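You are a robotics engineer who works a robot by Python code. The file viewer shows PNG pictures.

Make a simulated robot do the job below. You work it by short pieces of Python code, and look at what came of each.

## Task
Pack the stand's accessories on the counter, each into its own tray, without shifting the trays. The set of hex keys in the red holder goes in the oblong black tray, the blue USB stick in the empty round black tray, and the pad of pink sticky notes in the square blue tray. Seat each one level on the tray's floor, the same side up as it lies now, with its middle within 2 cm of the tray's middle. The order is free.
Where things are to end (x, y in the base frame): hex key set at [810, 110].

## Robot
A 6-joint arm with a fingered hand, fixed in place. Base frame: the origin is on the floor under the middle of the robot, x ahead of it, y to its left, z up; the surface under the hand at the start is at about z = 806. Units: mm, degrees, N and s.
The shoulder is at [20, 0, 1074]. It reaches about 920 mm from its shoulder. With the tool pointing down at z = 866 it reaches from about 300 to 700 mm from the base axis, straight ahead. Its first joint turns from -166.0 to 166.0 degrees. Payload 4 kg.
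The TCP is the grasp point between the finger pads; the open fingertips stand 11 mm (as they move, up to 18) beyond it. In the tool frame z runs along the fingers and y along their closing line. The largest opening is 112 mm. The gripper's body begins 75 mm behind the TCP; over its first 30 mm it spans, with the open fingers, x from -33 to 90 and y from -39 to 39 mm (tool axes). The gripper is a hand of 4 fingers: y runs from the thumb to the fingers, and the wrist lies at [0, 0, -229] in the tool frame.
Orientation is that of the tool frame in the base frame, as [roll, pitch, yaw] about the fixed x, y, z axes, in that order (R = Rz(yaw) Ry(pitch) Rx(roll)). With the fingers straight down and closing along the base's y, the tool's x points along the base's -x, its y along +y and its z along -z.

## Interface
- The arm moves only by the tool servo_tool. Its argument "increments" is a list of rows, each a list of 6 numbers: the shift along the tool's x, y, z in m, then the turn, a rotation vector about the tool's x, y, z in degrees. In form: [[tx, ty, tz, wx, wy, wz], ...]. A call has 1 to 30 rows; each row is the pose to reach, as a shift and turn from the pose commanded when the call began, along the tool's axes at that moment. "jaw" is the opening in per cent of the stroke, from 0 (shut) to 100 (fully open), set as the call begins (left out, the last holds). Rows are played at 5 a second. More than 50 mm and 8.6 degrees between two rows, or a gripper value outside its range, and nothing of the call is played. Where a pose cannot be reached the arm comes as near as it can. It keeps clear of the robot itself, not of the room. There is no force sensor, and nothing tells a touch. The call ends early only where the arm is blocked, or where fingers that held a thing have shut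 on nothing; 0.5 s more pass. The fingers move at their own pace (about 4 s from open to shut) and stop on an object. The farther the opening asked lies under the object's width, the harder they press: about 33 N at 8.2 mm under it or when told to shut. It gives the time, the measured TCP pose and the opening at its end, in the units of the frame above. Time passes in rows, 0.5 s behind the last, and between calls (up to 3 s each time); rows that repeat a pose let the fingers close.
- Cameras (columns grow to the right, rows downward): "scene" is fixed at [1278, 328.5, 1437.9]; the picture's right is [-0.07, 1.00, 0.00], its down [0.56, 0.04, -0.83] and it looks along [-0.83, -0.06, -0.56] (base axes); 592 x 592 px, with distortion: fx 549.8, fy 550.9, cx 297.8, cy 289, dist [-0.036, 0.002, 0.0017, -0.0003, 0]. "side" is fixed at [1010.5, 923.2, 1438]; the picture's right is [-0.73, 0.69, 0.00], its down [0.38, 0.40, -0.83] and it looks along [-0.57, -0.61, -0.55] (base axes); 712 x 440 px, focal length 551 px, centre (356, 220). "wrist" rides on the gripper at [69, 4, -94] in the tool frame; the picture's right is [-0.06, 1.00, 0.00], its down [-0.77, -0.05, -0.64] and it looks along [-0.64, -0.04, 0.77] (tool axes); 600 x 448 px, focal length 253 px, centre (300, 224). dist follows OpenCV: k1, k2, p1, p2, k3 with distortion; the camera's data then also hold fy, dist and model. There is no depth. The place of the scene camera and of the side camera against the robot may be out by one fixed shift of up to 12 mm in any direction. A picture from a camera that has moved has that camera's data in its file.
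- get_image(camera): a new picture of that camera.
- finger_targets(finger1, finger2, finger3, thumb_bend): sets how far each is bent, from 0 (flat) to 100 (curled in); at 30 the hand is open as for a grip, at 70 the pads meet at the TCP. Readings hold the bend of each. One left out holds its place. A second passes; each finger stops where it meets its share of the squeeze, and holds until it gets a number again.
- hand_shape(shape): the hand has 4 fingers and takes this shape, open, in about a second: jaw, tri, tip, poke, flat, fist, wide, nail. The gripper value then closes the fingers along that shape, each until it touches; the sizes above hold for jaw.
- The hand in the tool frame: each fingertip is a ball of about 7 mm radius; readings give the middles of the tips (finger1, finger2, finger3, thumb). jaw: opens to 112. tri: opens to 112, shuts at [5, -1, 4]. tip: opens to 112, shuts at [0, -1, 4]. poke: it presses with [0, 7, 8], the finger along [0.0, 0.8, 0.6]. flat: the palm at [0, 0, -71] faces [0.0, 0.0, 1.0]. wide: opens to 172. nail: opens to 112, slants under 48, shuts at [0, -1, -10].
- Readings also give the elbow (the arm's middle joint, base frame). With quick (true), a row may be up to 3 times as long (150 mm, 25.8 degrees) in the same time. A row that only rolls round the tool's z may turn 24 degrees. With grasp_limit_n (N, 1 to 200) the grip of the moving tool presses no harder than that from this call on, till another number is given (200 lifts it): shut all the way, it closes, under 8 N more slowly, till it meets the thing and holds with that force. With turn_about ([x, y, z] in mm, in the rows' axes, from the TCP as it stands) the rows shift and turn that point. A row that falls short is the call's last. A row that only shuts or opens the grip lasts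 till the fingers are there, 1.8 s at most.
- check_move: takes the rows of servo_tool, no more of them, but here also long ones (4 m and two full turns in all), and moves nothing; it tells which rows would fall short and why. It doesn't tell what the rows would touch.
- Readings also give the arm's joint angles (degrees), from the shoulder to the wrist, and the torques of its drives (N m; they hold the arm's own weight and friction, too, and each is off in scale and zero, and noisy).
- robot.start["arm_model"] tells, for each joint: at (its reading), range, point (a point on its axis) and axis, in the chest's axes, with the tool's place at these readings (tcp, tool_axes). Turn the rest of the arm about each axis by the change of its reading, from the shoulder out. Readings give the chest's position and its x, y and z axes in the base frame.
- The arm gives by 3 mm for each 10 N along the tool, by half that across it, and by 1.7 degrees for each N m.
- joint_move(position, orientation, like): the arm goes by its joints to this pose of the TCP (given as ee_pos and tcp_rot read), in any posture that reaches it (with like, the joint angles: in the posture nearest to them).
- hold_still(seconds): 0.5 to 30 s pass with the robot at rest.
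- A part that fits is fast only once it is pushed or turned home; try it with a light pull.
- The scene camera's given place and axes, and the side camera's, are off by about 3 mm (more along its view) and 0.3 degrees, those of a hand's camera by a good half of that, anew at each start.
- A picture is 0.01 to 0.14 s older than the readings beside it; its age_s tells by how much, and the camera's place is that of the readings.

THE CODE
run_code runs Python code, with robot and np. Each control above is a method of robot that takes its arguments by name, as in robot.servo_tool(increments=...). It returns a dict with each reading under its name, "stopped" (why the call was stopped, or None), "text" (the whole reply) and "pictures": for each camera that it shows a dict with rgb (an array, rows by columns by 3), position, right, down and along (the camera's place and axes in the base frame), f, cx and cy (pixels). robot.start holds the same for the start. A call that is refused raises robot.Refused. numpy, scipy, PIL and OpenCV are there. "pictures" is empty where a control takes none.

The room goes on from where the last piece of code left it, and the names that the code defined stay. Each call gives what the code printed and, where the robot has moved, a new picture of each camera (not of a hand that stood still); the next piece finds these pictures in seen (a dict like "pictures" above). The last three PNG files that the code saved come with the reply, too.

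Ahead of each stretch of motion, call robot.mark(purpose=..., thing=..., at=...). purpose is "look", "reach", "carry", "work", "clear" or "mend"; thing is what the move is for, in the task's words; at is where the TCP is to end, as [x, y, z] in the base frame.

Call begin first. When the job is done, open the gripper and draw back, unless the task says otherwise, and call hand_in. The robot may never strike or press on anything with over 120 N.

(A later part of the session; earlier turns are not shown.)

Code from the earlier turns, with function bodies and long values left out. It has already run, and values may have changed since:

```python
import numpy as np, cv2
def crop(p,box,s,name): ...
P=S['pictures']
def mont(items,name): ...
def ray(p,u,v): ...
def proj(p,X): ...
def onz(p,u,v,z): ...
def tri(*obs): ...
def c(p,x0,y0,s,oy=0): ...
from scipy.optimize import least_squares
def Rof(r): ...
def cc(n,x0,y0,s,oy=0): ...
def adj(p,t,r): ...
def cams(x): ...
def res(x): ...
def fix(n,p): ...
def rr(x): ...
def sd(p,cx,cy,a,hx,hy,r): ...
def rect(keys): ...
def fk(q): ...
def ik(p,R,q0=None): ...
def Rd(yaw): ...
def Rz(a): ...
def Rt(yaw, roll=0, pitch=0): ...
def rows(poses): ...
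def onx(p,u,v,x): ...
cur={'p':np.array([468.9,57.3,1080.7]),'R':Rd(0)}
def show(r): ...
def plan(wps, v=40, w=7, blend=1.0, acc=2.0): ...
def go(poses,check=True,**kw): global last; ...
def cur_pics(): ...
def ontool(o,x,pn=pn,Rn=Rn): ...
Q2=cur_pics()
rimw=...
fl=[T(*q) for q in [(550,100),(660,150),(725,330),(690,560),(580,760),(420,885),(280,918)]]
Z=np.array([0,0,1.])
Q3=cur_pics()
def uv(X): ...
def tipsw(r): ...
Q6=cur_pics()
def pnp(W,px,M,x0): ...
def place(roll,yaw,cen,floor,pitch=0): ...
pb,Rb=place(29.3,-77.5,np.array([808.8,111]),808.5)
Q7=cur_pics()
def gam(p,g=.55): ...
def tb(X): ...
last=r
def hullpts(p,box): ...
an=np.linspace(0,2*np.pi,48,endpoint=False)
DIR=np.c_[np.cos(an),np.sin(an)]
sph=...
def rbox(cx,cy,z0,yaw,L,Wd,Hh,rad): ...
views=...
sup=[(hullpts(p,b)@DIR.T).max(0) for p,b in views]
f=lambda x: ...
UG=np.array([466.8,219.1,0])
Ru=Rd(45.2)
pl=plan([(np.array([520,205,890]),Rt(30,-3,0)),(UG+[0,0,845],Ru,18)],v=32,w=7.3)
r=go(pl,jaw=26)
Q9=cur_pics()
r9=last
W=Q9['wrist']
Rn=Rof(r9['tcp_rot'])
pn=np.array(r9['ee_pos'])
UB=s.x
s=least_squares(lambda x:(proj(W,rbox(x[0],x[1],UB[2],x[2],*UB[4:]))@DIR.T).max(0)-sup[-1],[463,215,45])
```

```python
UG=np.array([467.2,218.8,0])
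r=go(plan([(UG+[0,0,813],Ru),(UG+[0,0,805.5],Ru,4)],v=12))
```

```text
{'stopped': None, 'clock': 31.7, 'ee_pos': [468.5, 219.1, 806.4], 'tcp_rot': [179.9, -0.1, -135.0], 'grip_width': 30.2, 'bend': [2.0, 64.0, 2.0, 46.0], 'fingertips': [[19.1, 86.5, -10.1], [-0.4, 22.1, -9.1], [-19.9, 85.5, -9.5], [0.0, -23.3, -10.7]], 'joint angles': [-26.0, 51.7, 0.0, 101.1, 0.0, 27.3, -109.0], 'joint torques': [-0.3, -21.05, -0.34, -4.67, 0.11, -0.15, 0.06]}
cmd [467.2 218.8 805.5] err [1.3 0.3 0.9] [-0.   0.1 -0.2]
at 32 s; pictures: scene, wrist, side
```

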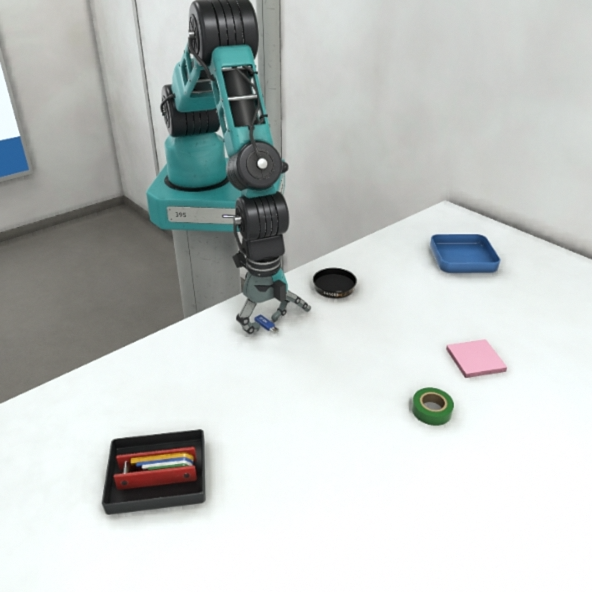

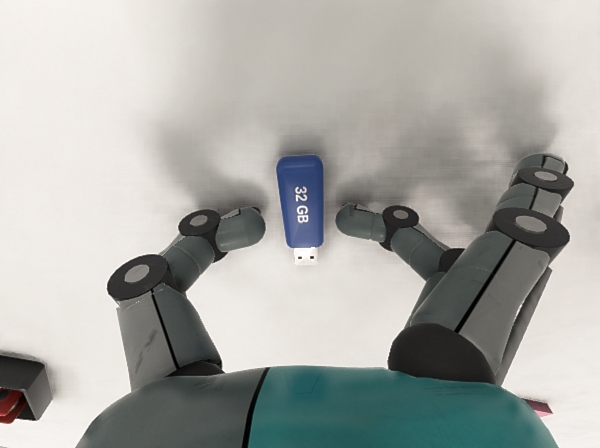

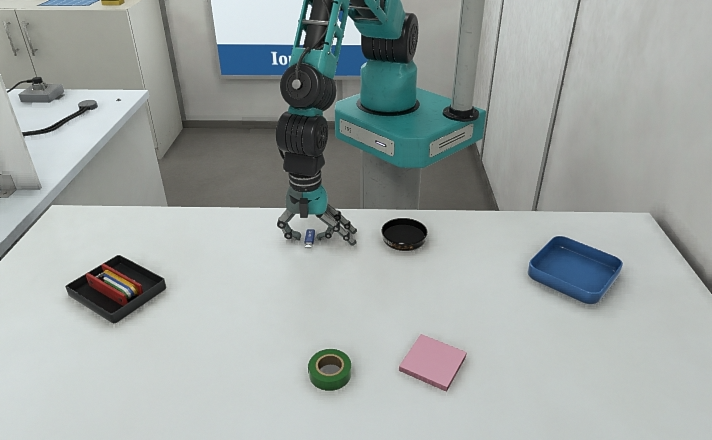

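```python
Q10=cur_pics();r10=last;W=Q10['wrist']
mont([(gam(W,.7),(150,135,460,285),4),(gam(Q9['wrist'],.7),(150,135,460,285),4)],'a.png');mont([(gam(Q10['side'],.8),(268,205,368,256),12),(gam(Q10['scene'],.8),(225,290,325,345),12)],'b.png')
v2=[(Q9['wrist'],(265,110,335,215)),(W,(270,145,332,255))];s2=[(hullpts(p,b)@DIR.T).max(0) for p,b in v2]
s=least_squares(lambda x:np.concatenate([(proj(p,rbox(*x[:6],*UB[6:]))@DIR.T).max(0)-s for (p,b),s in zip(v2,s2)]),UB[:6]);print(s.x,np.abs(s.fun).max())
```

```text
[462.2 213.8 811.5  45.2  43.   16.7] 1.170272278671625
at 32 s; pictures: a.png, b.png
```

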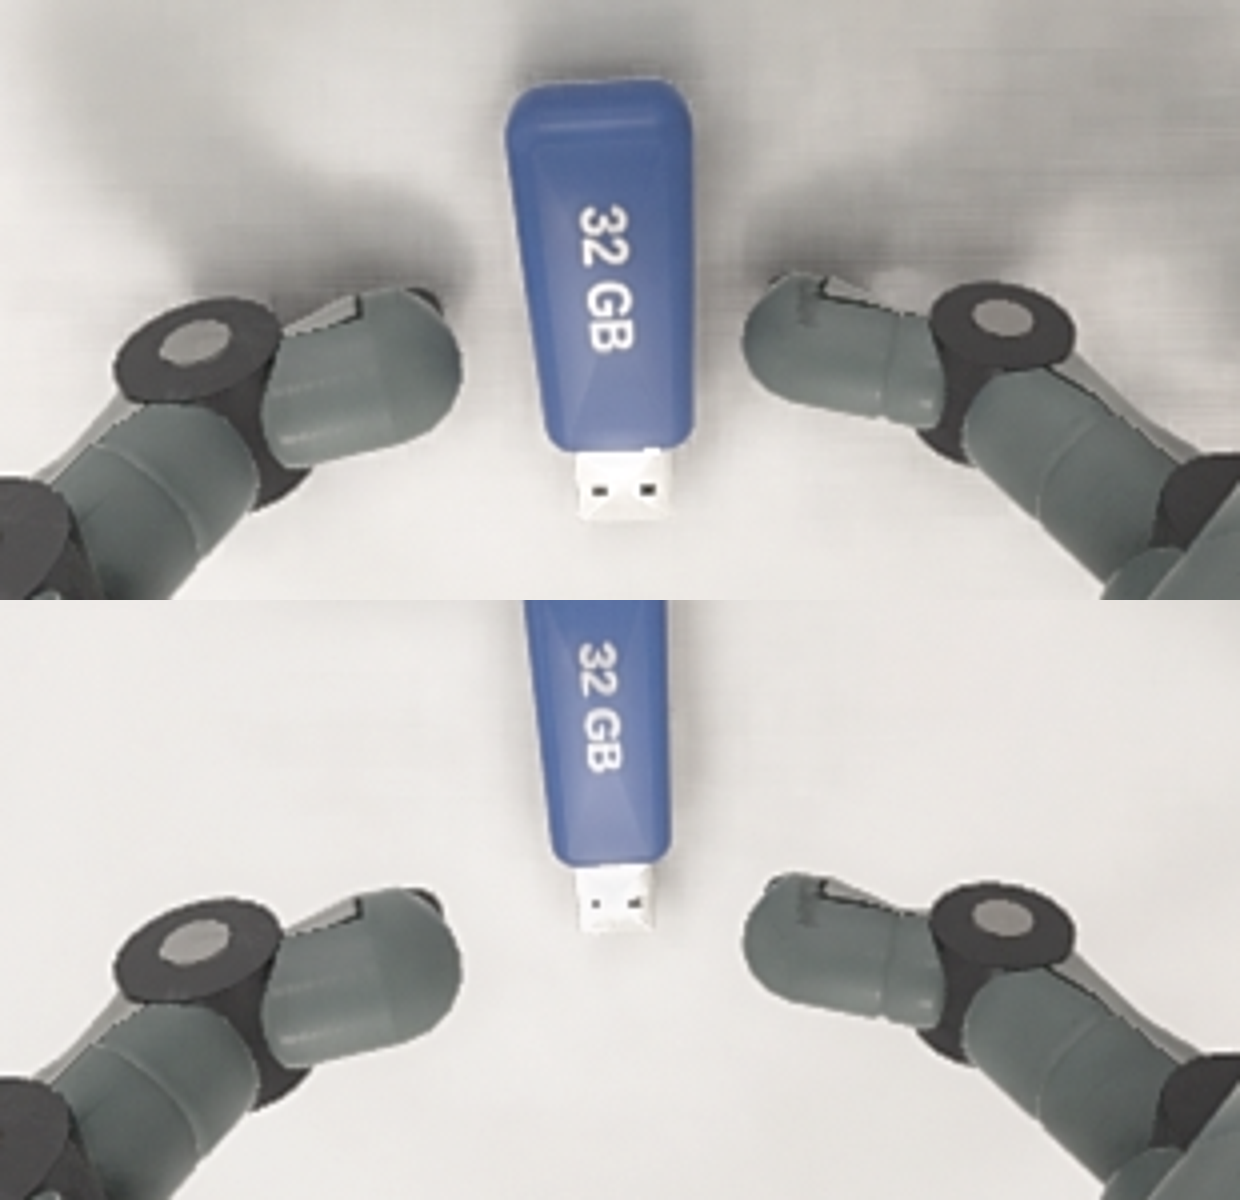

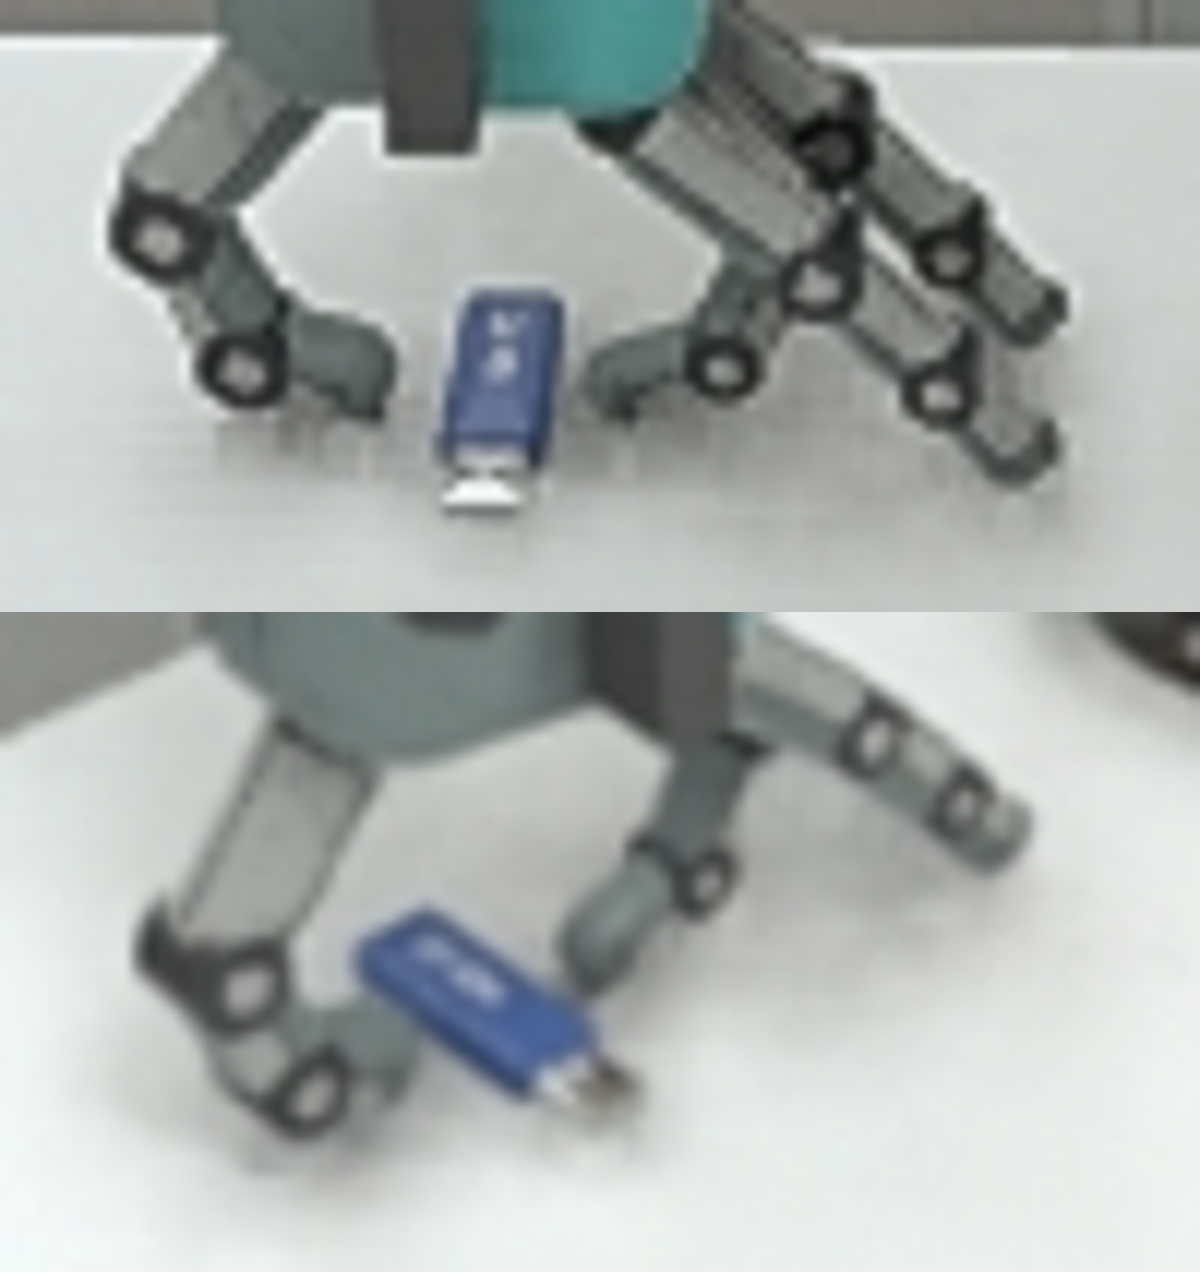

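```python
uu=Rz(45.2)[:,0];vu=Rz(45.2)[:,1]
pg=cur['p']-2.5*uu+0.7*vu-2.6*Z
r=go([(pg+0.8*Z,Ru),(pg,Ru)])
r=go([(pg,Ru)],jaw=0,grasp_limit_n=5)
```

```text
{'stopped': None, 'clock': 32.2, 'ee_pos': [466.2, 217.7, 803.6], 'tcp_rot': [179.9, -0.1, -135.0], 'grip_width': 30.2, 'bend': [2.0, 64.0, 2.0, 46.0], 'fingertips': [[19.1, 86.5, -10.1], [-0.4, 22.1, -9.1], [-19.9, 85.5, -9.5], [0.0, -23.3, -10.7]], 'joint angles': [-26.0, 51.8, 0.0, 101.6, 0.0, 26.6, -109.0], 'joint torques': [-0.04, -20.93, -0.46, -4.2, 0.1, -0.15, 0.05]}
cmd [464.9 217.5 802.9] err [1.3 0.2 0.7] [-0.   0.1 -0.2]
{'stopped': None, 'clock': 33.7, 'ee_pos': [466.1, 217.7, 803.9], 'tcp_rot': [179.7, 0.0, -134.9], 'grip_width': 14.5, 'bend': [6.0, 72.0, 6.0, 51.0], 'fingertips': [[18.9, 83.4, -7.0], [-0.3, 12.0, -9.9], [-18.7, 83.2, -6.5], [0.4, -17.7, -12.4]], 'joint angles': [-25.9, 51.8, 0.0, 101.6, -0.3, 26.8, -109.1], 'joint torques': [0.91, -20.54, -0.39, -3.96, 0.5, -0.25, -0.05]}
cmd [464.9 217.5 802.9] err [1.2 0.2 1. ] [ 0.2  0.2 -0.1]
at 34 s; pictures: scene, wrist, side
```

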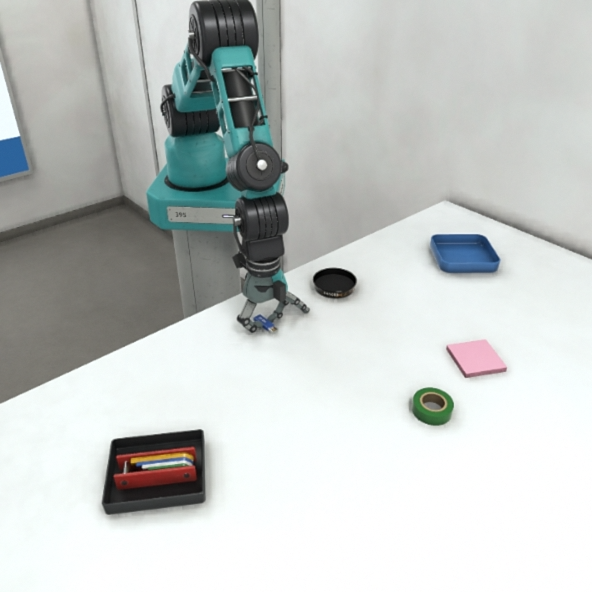

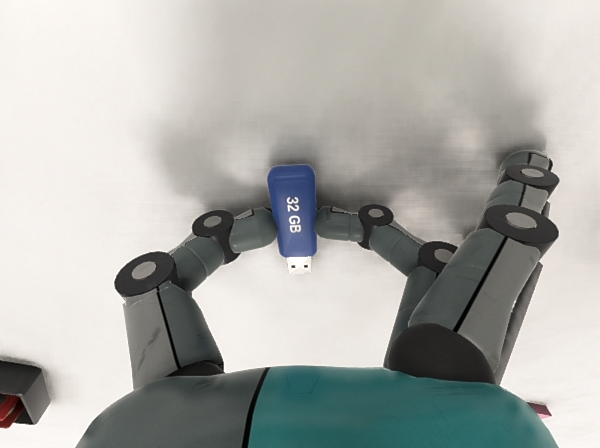

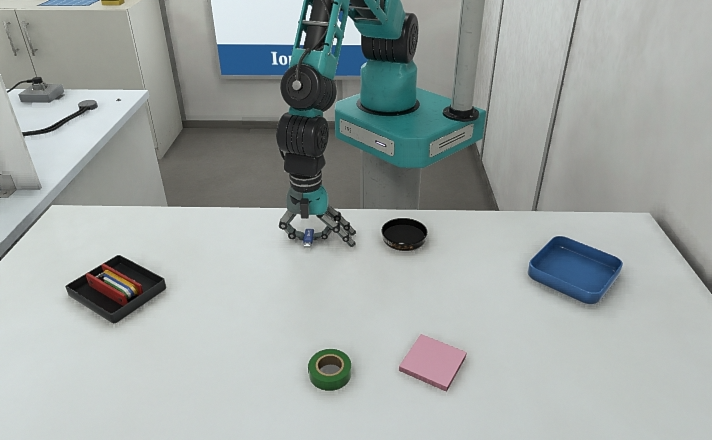

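```python
Q11=cur_pics();r11=last
robot.mark(purpose='carry',thing='blue USB stick',at=[327,347,810])
r=go([(pg+h*Z,Ru) for h in (4,11,19,27,35,40)])
w=robot.get_image(camera='wrist')['pictures']['wrist'];s_=robot.get_image(camera='side')['pictures']['side'];c_=robot.get_image(camera='scene')['pictures']['scene']
mont([(gam(Q11['wrist'],.7),(150,135,460,295),4),(gam(w,.7),(150,135,460,295),4)],'a.png');mont([(gam(s_,.8),(268,190,368,241),12),(gam(c_,.8),(225,275,325,330),12)],'b.png')
```

```text
{'stopped': None, 'clock': 35.3, 'ee_pos': [464.9, 216.9, 843.7], 'tcp_rot': [179.9, -0.1, -135.0], 'grip_width': 13.2, 'bend': [18.0, 72.0, 18.0, 51.0], 'fingertips': [[19.0, 72.3, 1.1], [0.0, 10.6, -9.9], [-19.1, 72.5, 1.0], [0.1, -16.9, -11.3]], 'joint angles': [-26.0, 47.0, 0.0, 102.4, 0.0, 30.7, -109.0], 'joint torques': [-0.06, -20.45, -0.35, -4.62, 0.12, -0.02, 0.04]}
cmd [464.9 217.5 842.9] err [-0.  -0.6  0.8] [-0.   0.1 -0.2]
at 35 s; pictures: scene, wrist, side, a.png, b.png
```

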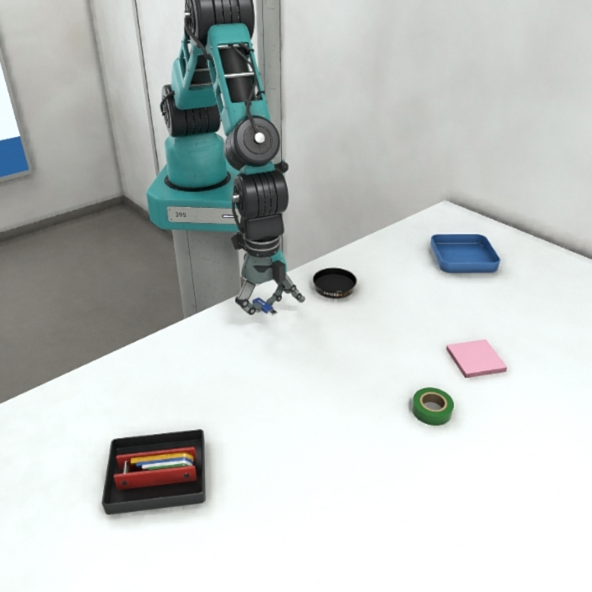

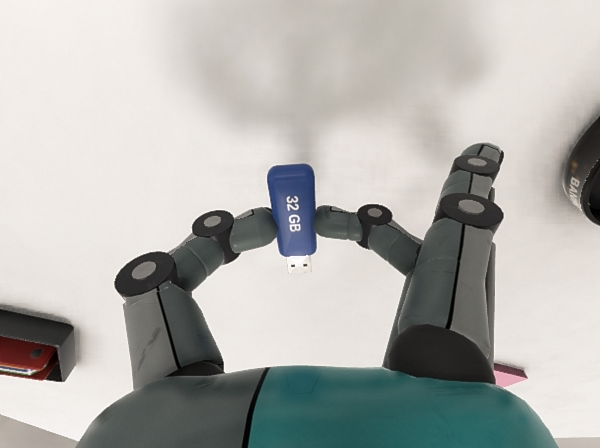

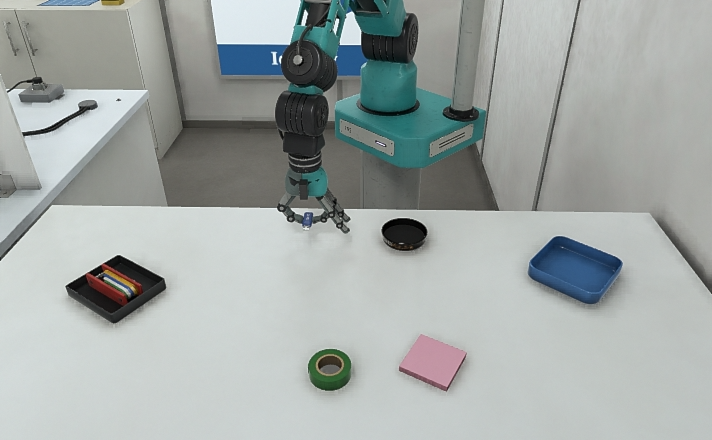

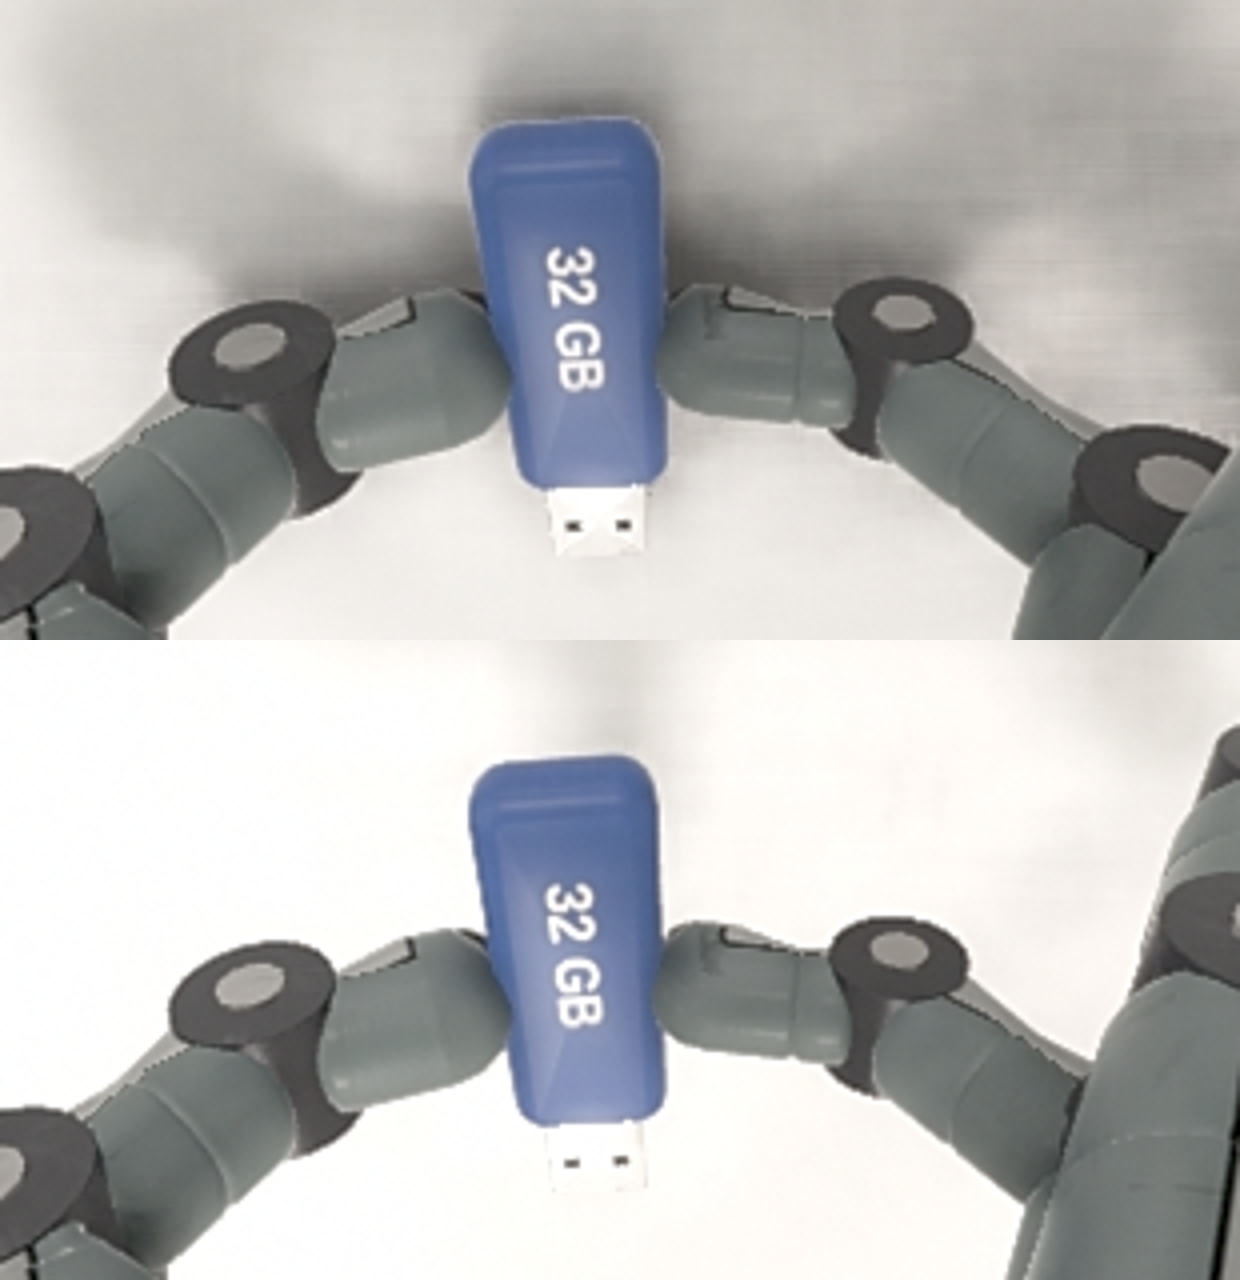

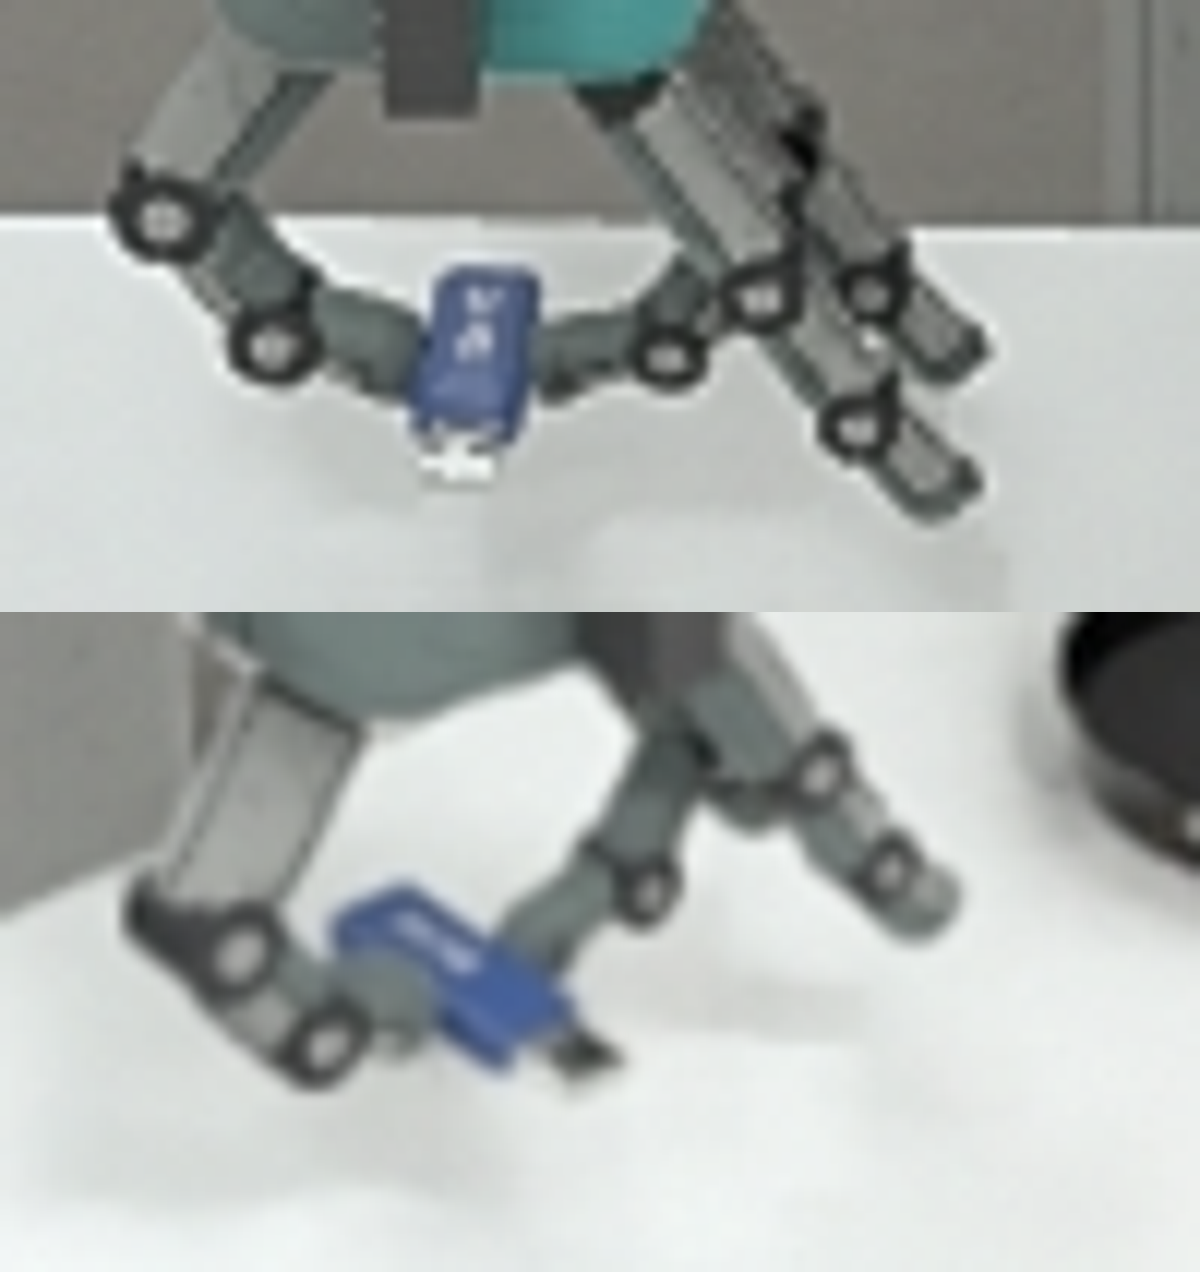

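```python
Rr=Rd(40);ur=Rz(40)[:,0];vr=Rz(40)[:,1];RC=np.array([327.7,346.6,0])
pr=RC+3*vr-1*ur
r=go(plan([((cur['p']+pr+850*Z)/2+12*Z,Rd(42.5)),(pr+848*Z,Rr)],v=24))
w=robot.get_image(camera='wrist')['pictures']['wrist'];s_=robot.get_image(camera='side')['pictures']['side']
mont([(gam(w,.6),(170,60,450,280),4)],'a.png');mont([(gam(s_,.7),(360,185,460,260),11)],'b.png')
```

```text
{'stopped': None, 'clock': 38.0, 'ee_pos': [324.6, 348.2, 848.6], 'tcp_rot': [179.8, 0.0, -139.9], 'grip_width': 12.6, 'bend': [13.0, 72.0, 13.0, 52.0], 'fingertips': [[18.8, 75.8, -2.3], [0.0, 10.6, -9.9], [-19.6, 77.2, -1.7], [0.1, -18.0, -10.8]], 'joint angles': [-48.7, 43.4, 0.0, 110.2, -0.1, 26.3, -81.4], 'joint torques': [0.33, -18.85, -0.33, -4.23, 0.09, -0.16, 0.06]}
cmd [325.  348.3 848. ] err [-0.4 -0.1  0.6] [0.2 0.1 0.1]
at 38 s; pictures: scene, wrist, side, a.png, b.png
```

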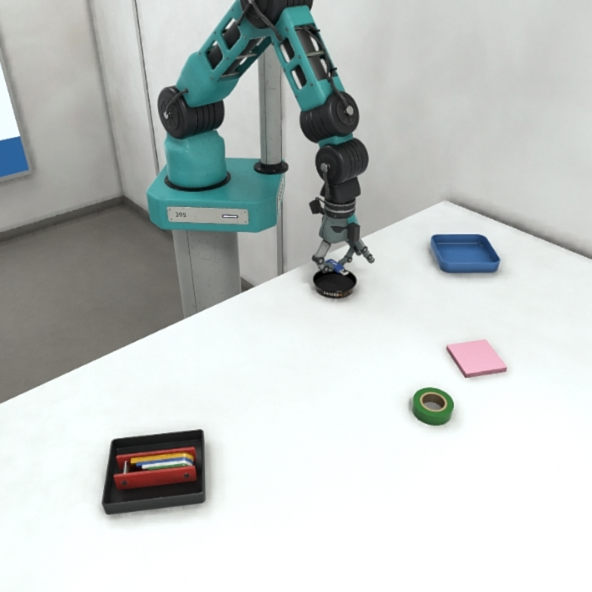

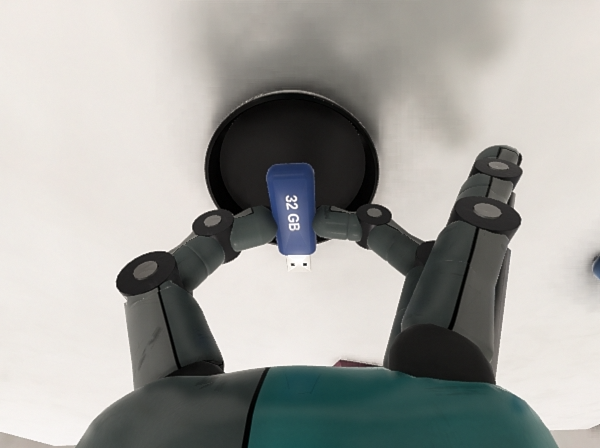

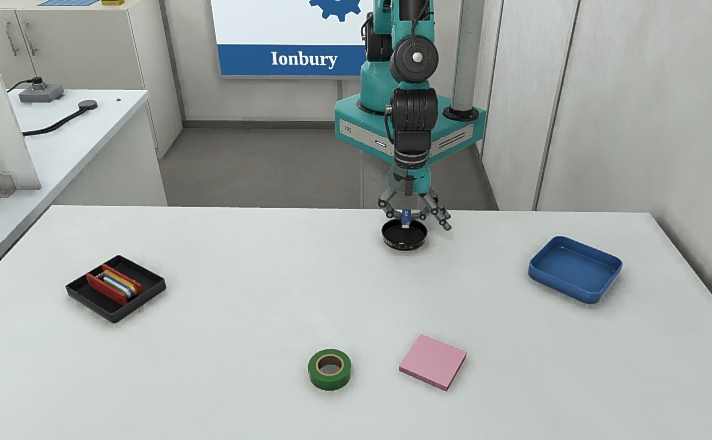

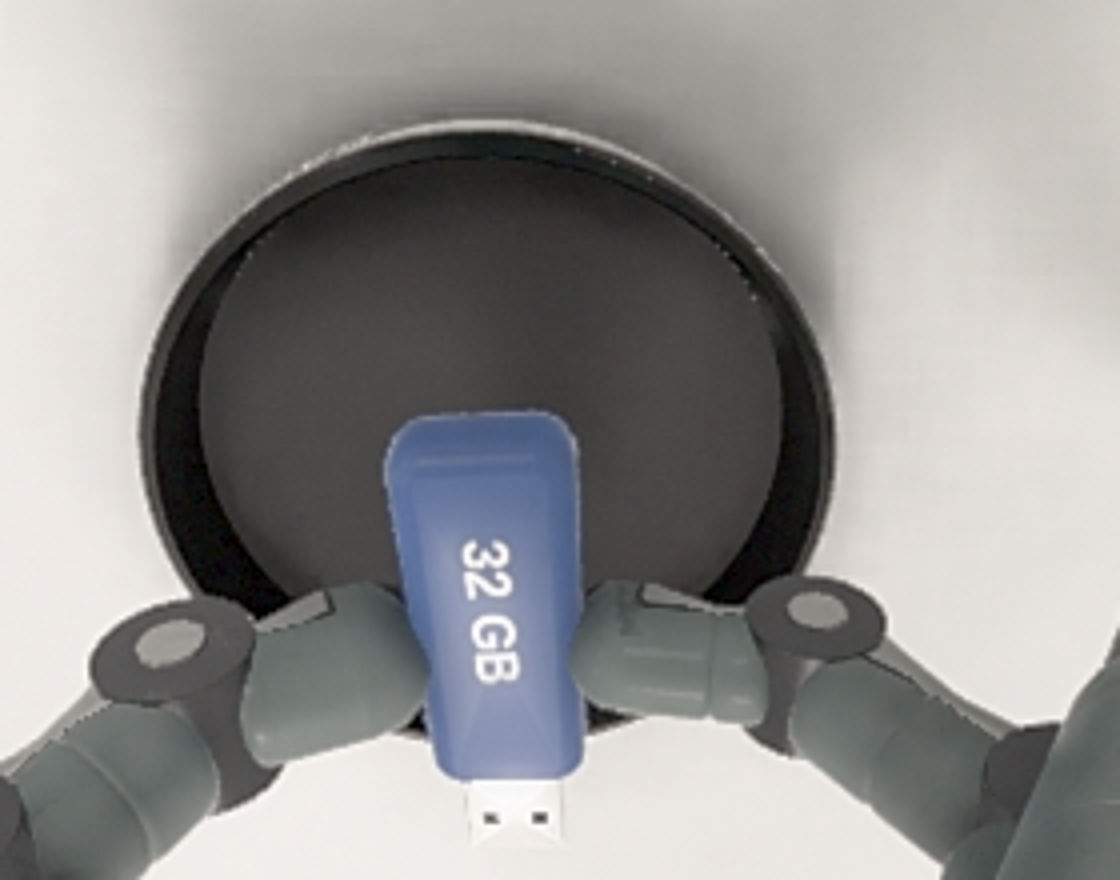

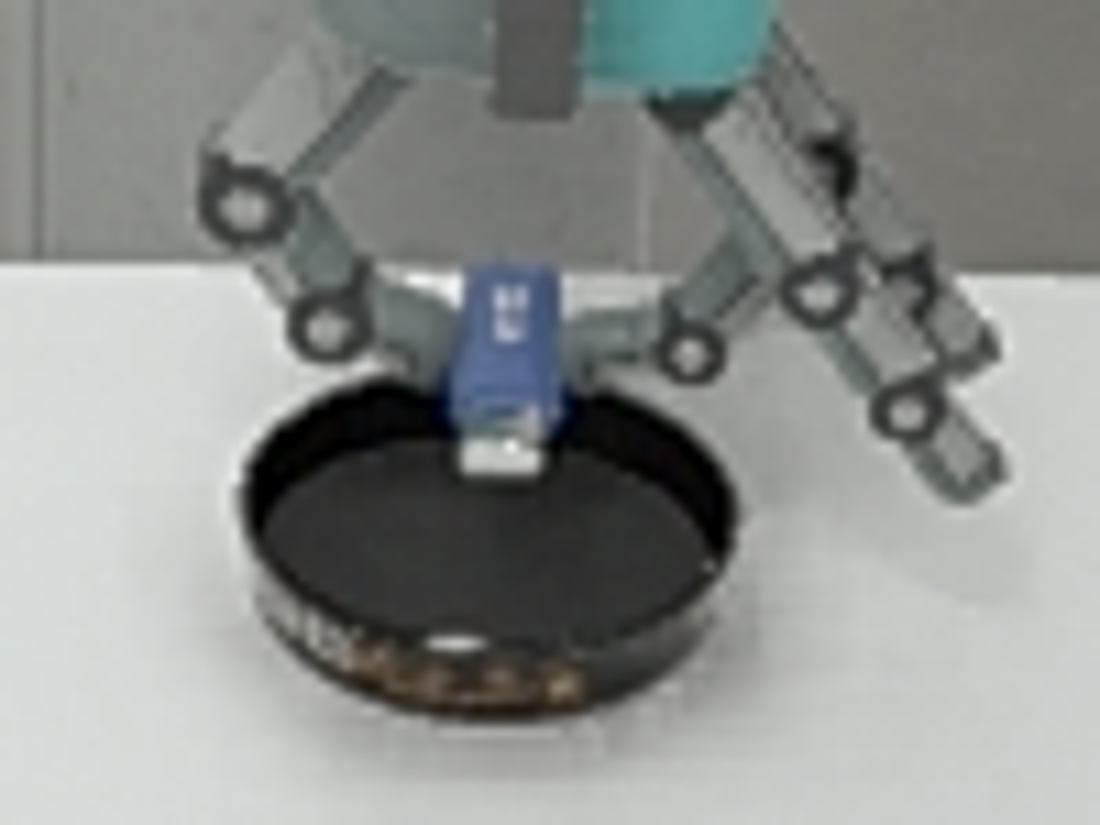

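```python
Q12=cur_pics();r12=last;W=Q12['wrist'];C=c(W,170,60,4);B=c(Q12['side'],360,185,11)
Rn=Rof(r12['tcp_rot']);pn=np.array(r12['ee_pos'])
outer=[C(*q) for q in [(139,440),(165,305),(160,545),(190,598),(836,440),(812,325),(815,545),(400,732),(620,724)]]+rimw+[B(*q) for q in [(238,500),(740,515),(300,408),(660,415)]]
inner=[C(*q) for q in [(156,440),(180,315),(175,545),(820,440),(795,325),(800,545),(490,157),(350,183),(620,180)]]
flo=[C(*q) for q in [(200,390),(215,480),(270,575),(782,400),(765,495),(715,580),(220,295),(760,310)]]+fl+[B(*q) for q in [(400,443),(600,447),(280,505),(690,510)]]
def ff(x): return [np.linalg.norm(onz(*o,x[2])[:2]-x[:2])-x[3] for o in outer]+[np.linalg.norm(onz(*o,x[2])[:2]-x[:2])-x[4] for o in inner]+[np.linalg.norm(onz(*o,x[5])[:2]-x[:2])-x[6] for o in flo]
s=least_squares(ff,[328,346,824,46,44,809,42]);print(s.x,s.fun);RT=s.x
for n,o,x in [('tDIP',C(170,643),9),('tout',C(90,665),9),('fDIP',C(816,609),8),('fout',C(886,622),8),('tPIP',(W,146,271),10)]: print(n,ontool(o,x,pn,Rn))
print('rim in tool',[Rn.T@(onz(*o,RT[2])-pn) for o in (C(156,450),C(820,430))],Rn.T@(RT[:3]-pn))
su=(hullpts(W,(255,150,330,262))@DIR.T).max(0)
s=least_squares(lambda x:(proj(W,rbox(*x,*UB[4:]))@DIR.T).max(0)-su,[322,342,850,40]);print('usb',s.x,Rn.T@(s.x[:3]-pn))
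s=least_squares(lambda x:(proj(Q10['wrist'],rbox(*x,*UB[4:]))@DIR.T).max(0)-s2[1],[463,215,806,45]);print('usb on table',s.x)
```

```text
[328.9 345.4 825.   45.8  44.1 812.3  41.3] [ 1.1  1.5  1.4  1.3 -0.4  0.1 -0.7 -0.3 -0.5  0.5  0.4  0.8  0.8  1.9  0.7 -0.6 -1.6 -0.2  0.8  1.  -0.2 -1.9 -0.1 -3.2 -2.6  0.6  1.3  1.  -0.7  0.1 -1.1
 -0.4 -0.3 -0.3  0.9  0.2  0.  -0.3 -0.9 -0.8  1.6  0.   0.4  0.3  0.   1.3  2.4  0.1 -0.8 -3.3  1.2 -2.6  0.4]
tDIP [  9.  -35.8 -16.4]
tout [  9.  -43.  -19.2]
fDIP [  8.   28.6 -14.5]
fout [  8.   34.8 -17.1]
tPIP [ 10.  -50.2 -42.1]
rim in tool [array([  9.7, -48.3,  23.5]), array([ 7.2, 37.7, 23.8])] [-1.5 -5.  23.6]
usb [322.8 342.  854.3  40.2] [ 5.4 -3.5 -5.7]
usb on table [464.7 215.9 807.   45.2]
at 38 s; pictures: none, as the robot has not moved
```

```python
pr2=pr-3.0*vr+1.2*ur
r=go(plan([(pr2+832*Z,Rr),(pr2+819*Z,Rr),(pr2+811*Z,Rr,4)],v=10))
w=robot.get_image(camera='wrist')['pictures']['wrist'];s_=robot.get_image(camera='side')['pictures']['side']
mont([(gam(w,.6),(160,100,460,320),4)],'a.png');mont([(gam(s_,.7),(360,195,460,270),11)],'b.png')
```

```text
{'stopped': None, 'clock': 39.8, 'ee_pos': [328.7, 345.9, 810.1], 'tcp_rot': [179.8, 0.0, -139.9], 'grip_width': 12.6, 'bend': [13.0, 72.0, 13.0, 52.0], 'fingertips': [[18.8, 75.8, -2.3], [0.0, 10.6, -9.9], [-19.6, 77.2, -1.7], [0.1, -18.0, -10.8]], 'joint angles': [-48.2, 48.3, 0.0, 109.5, -0.1, 22.2, -81.9], 'joint torques': [0.05, -19.75, -0.5, -4.21, 0.12, -0.13, 0.0]}
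cmd [327.9 346.7 811. ] err [ 0.8 -0.8 -0.9] [0.2 0.1 0.1]
at 40 s; pictures: scene, wrist, side, a.png, b.png
```

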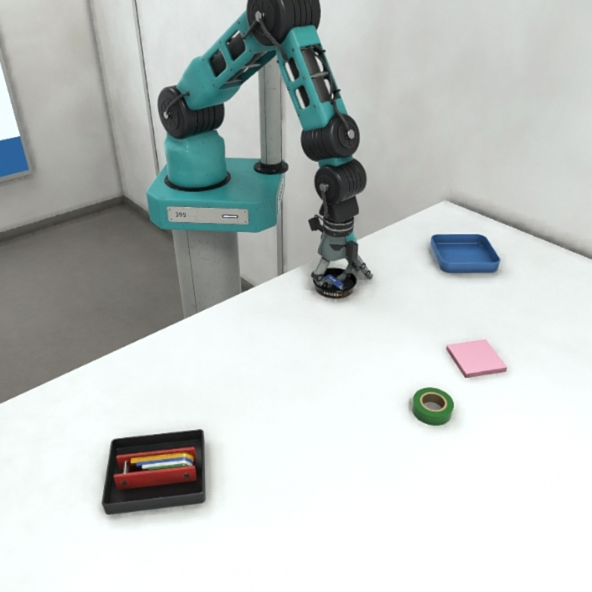

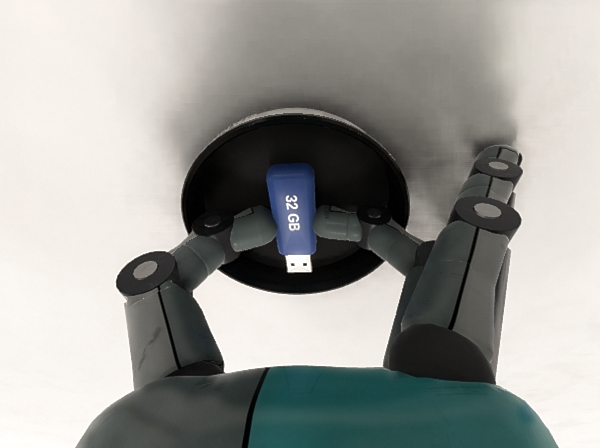

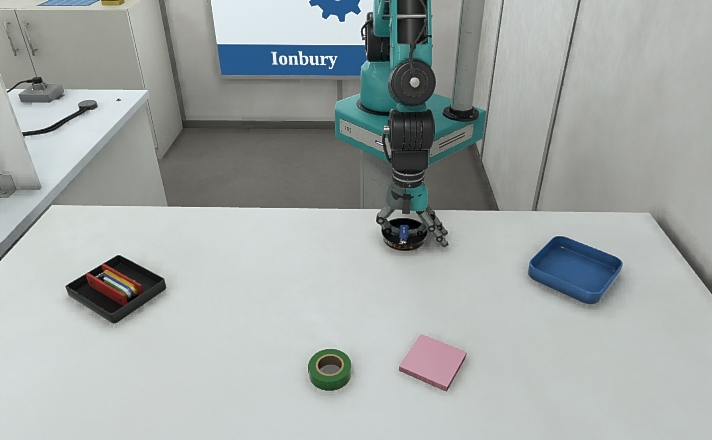

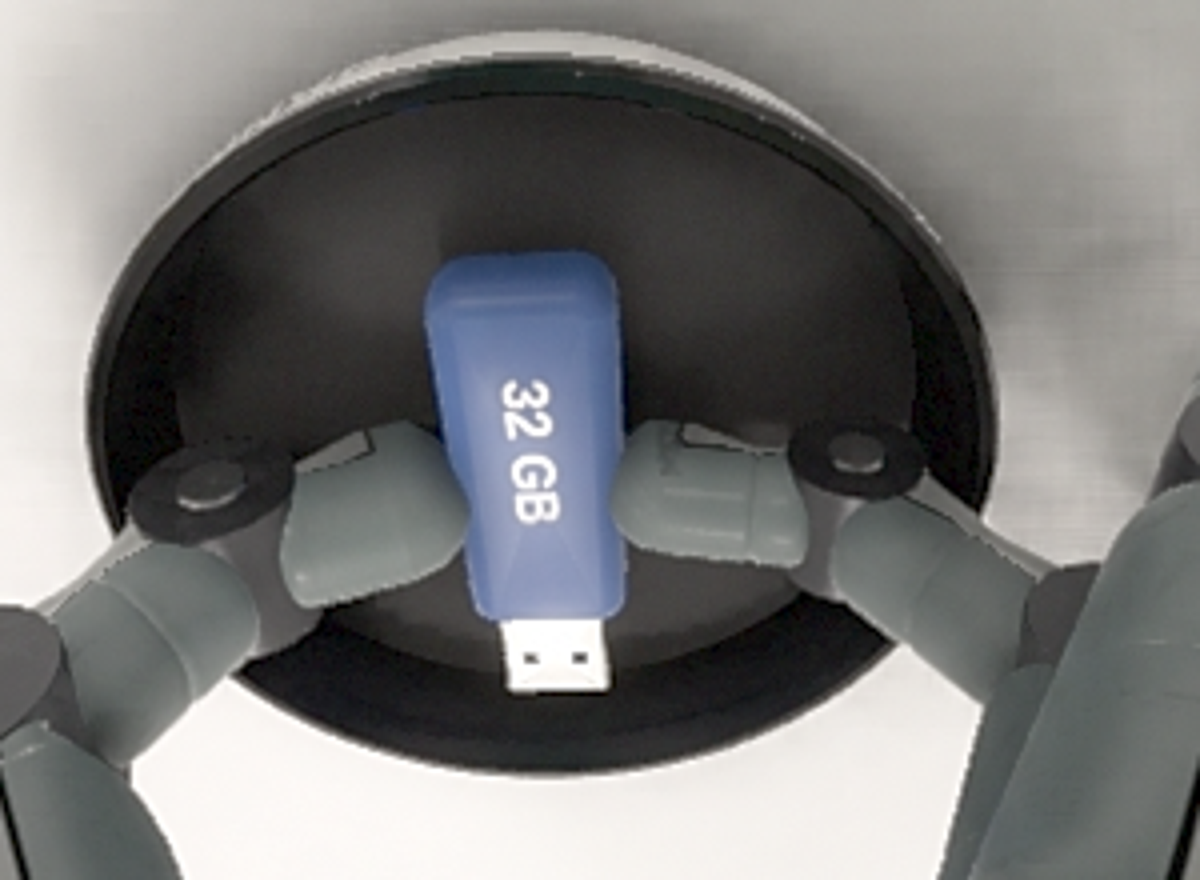

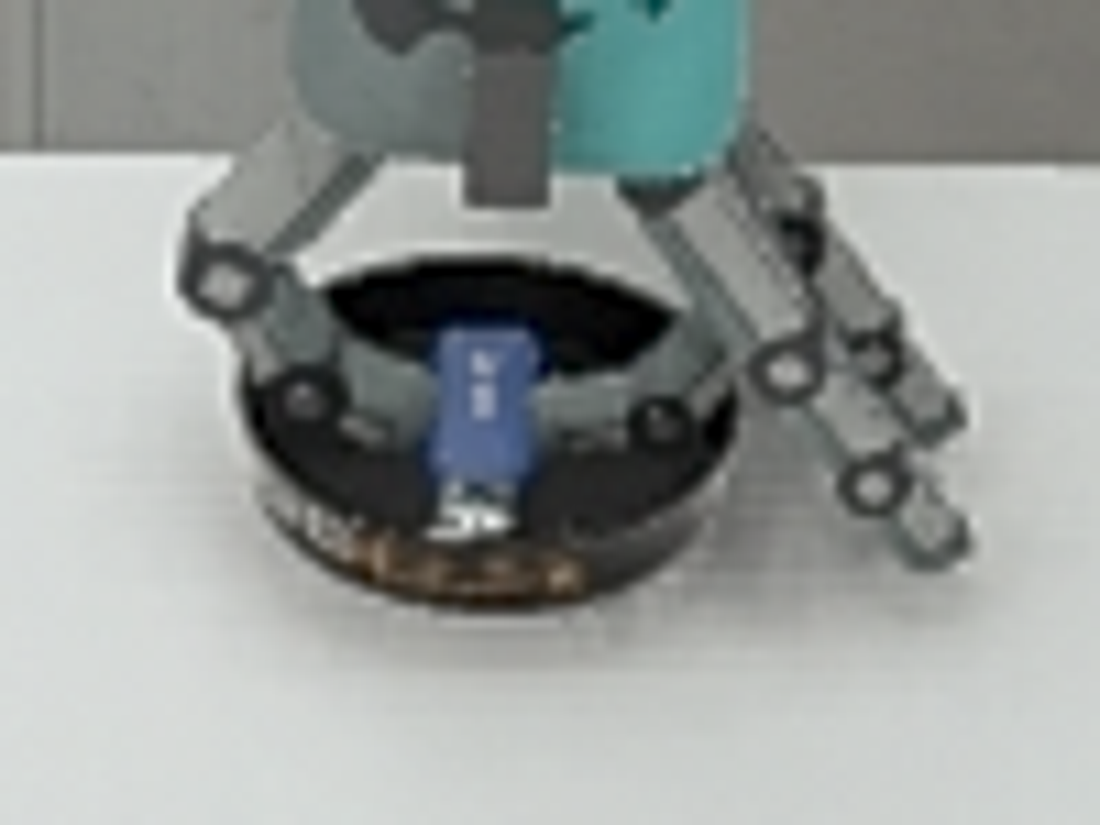

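```python
robot.mark(purpose='clear',thing='blue USB stick',at=[328,347,850])
r=go([(cur['p'],Rr)],jaw=19)
w=robot.get_image(camera='wrist')['pictures']['wrist'];s_=robot.get_image(camera='side')['pictures']['side']
mont([(gam(w,.6),(160,100,460,320),4)],'a.png');mont([(gam(s_,.7),(360,195,460,270),11)],'b.png')
```

```text
{'stopped': None, 'clock': 41.5, 'ee_pos': [327.9, 346.1, 812.6], 'tcp_rot': [179.8, 0.1, -139.9], 'grip_width': 19.6, 'bend': [13.0, 71.0, 13.0, 45.0], 'fingertips': [[18.8, 75.8, -2.3], [0.4, 13.4, -11.6], [-19.6, 77.2, -1.7], [-0.5, -21.6, -11.6]], 'joint angles': [-48.2, 48.1, 0.0, 109.5, -0.1, 22.3, -81.9], 'joint torques': [0.5, -19.04, -0.43, -3.74, -0.02, -0.14, -0.01]}
cmd [327.9 346.7 811. ] err [ 0.  -0.6  1.6] [0.2 0.1 0.1]
at 42 s; pictures: scene, wrist, side, a.png, b.png
```

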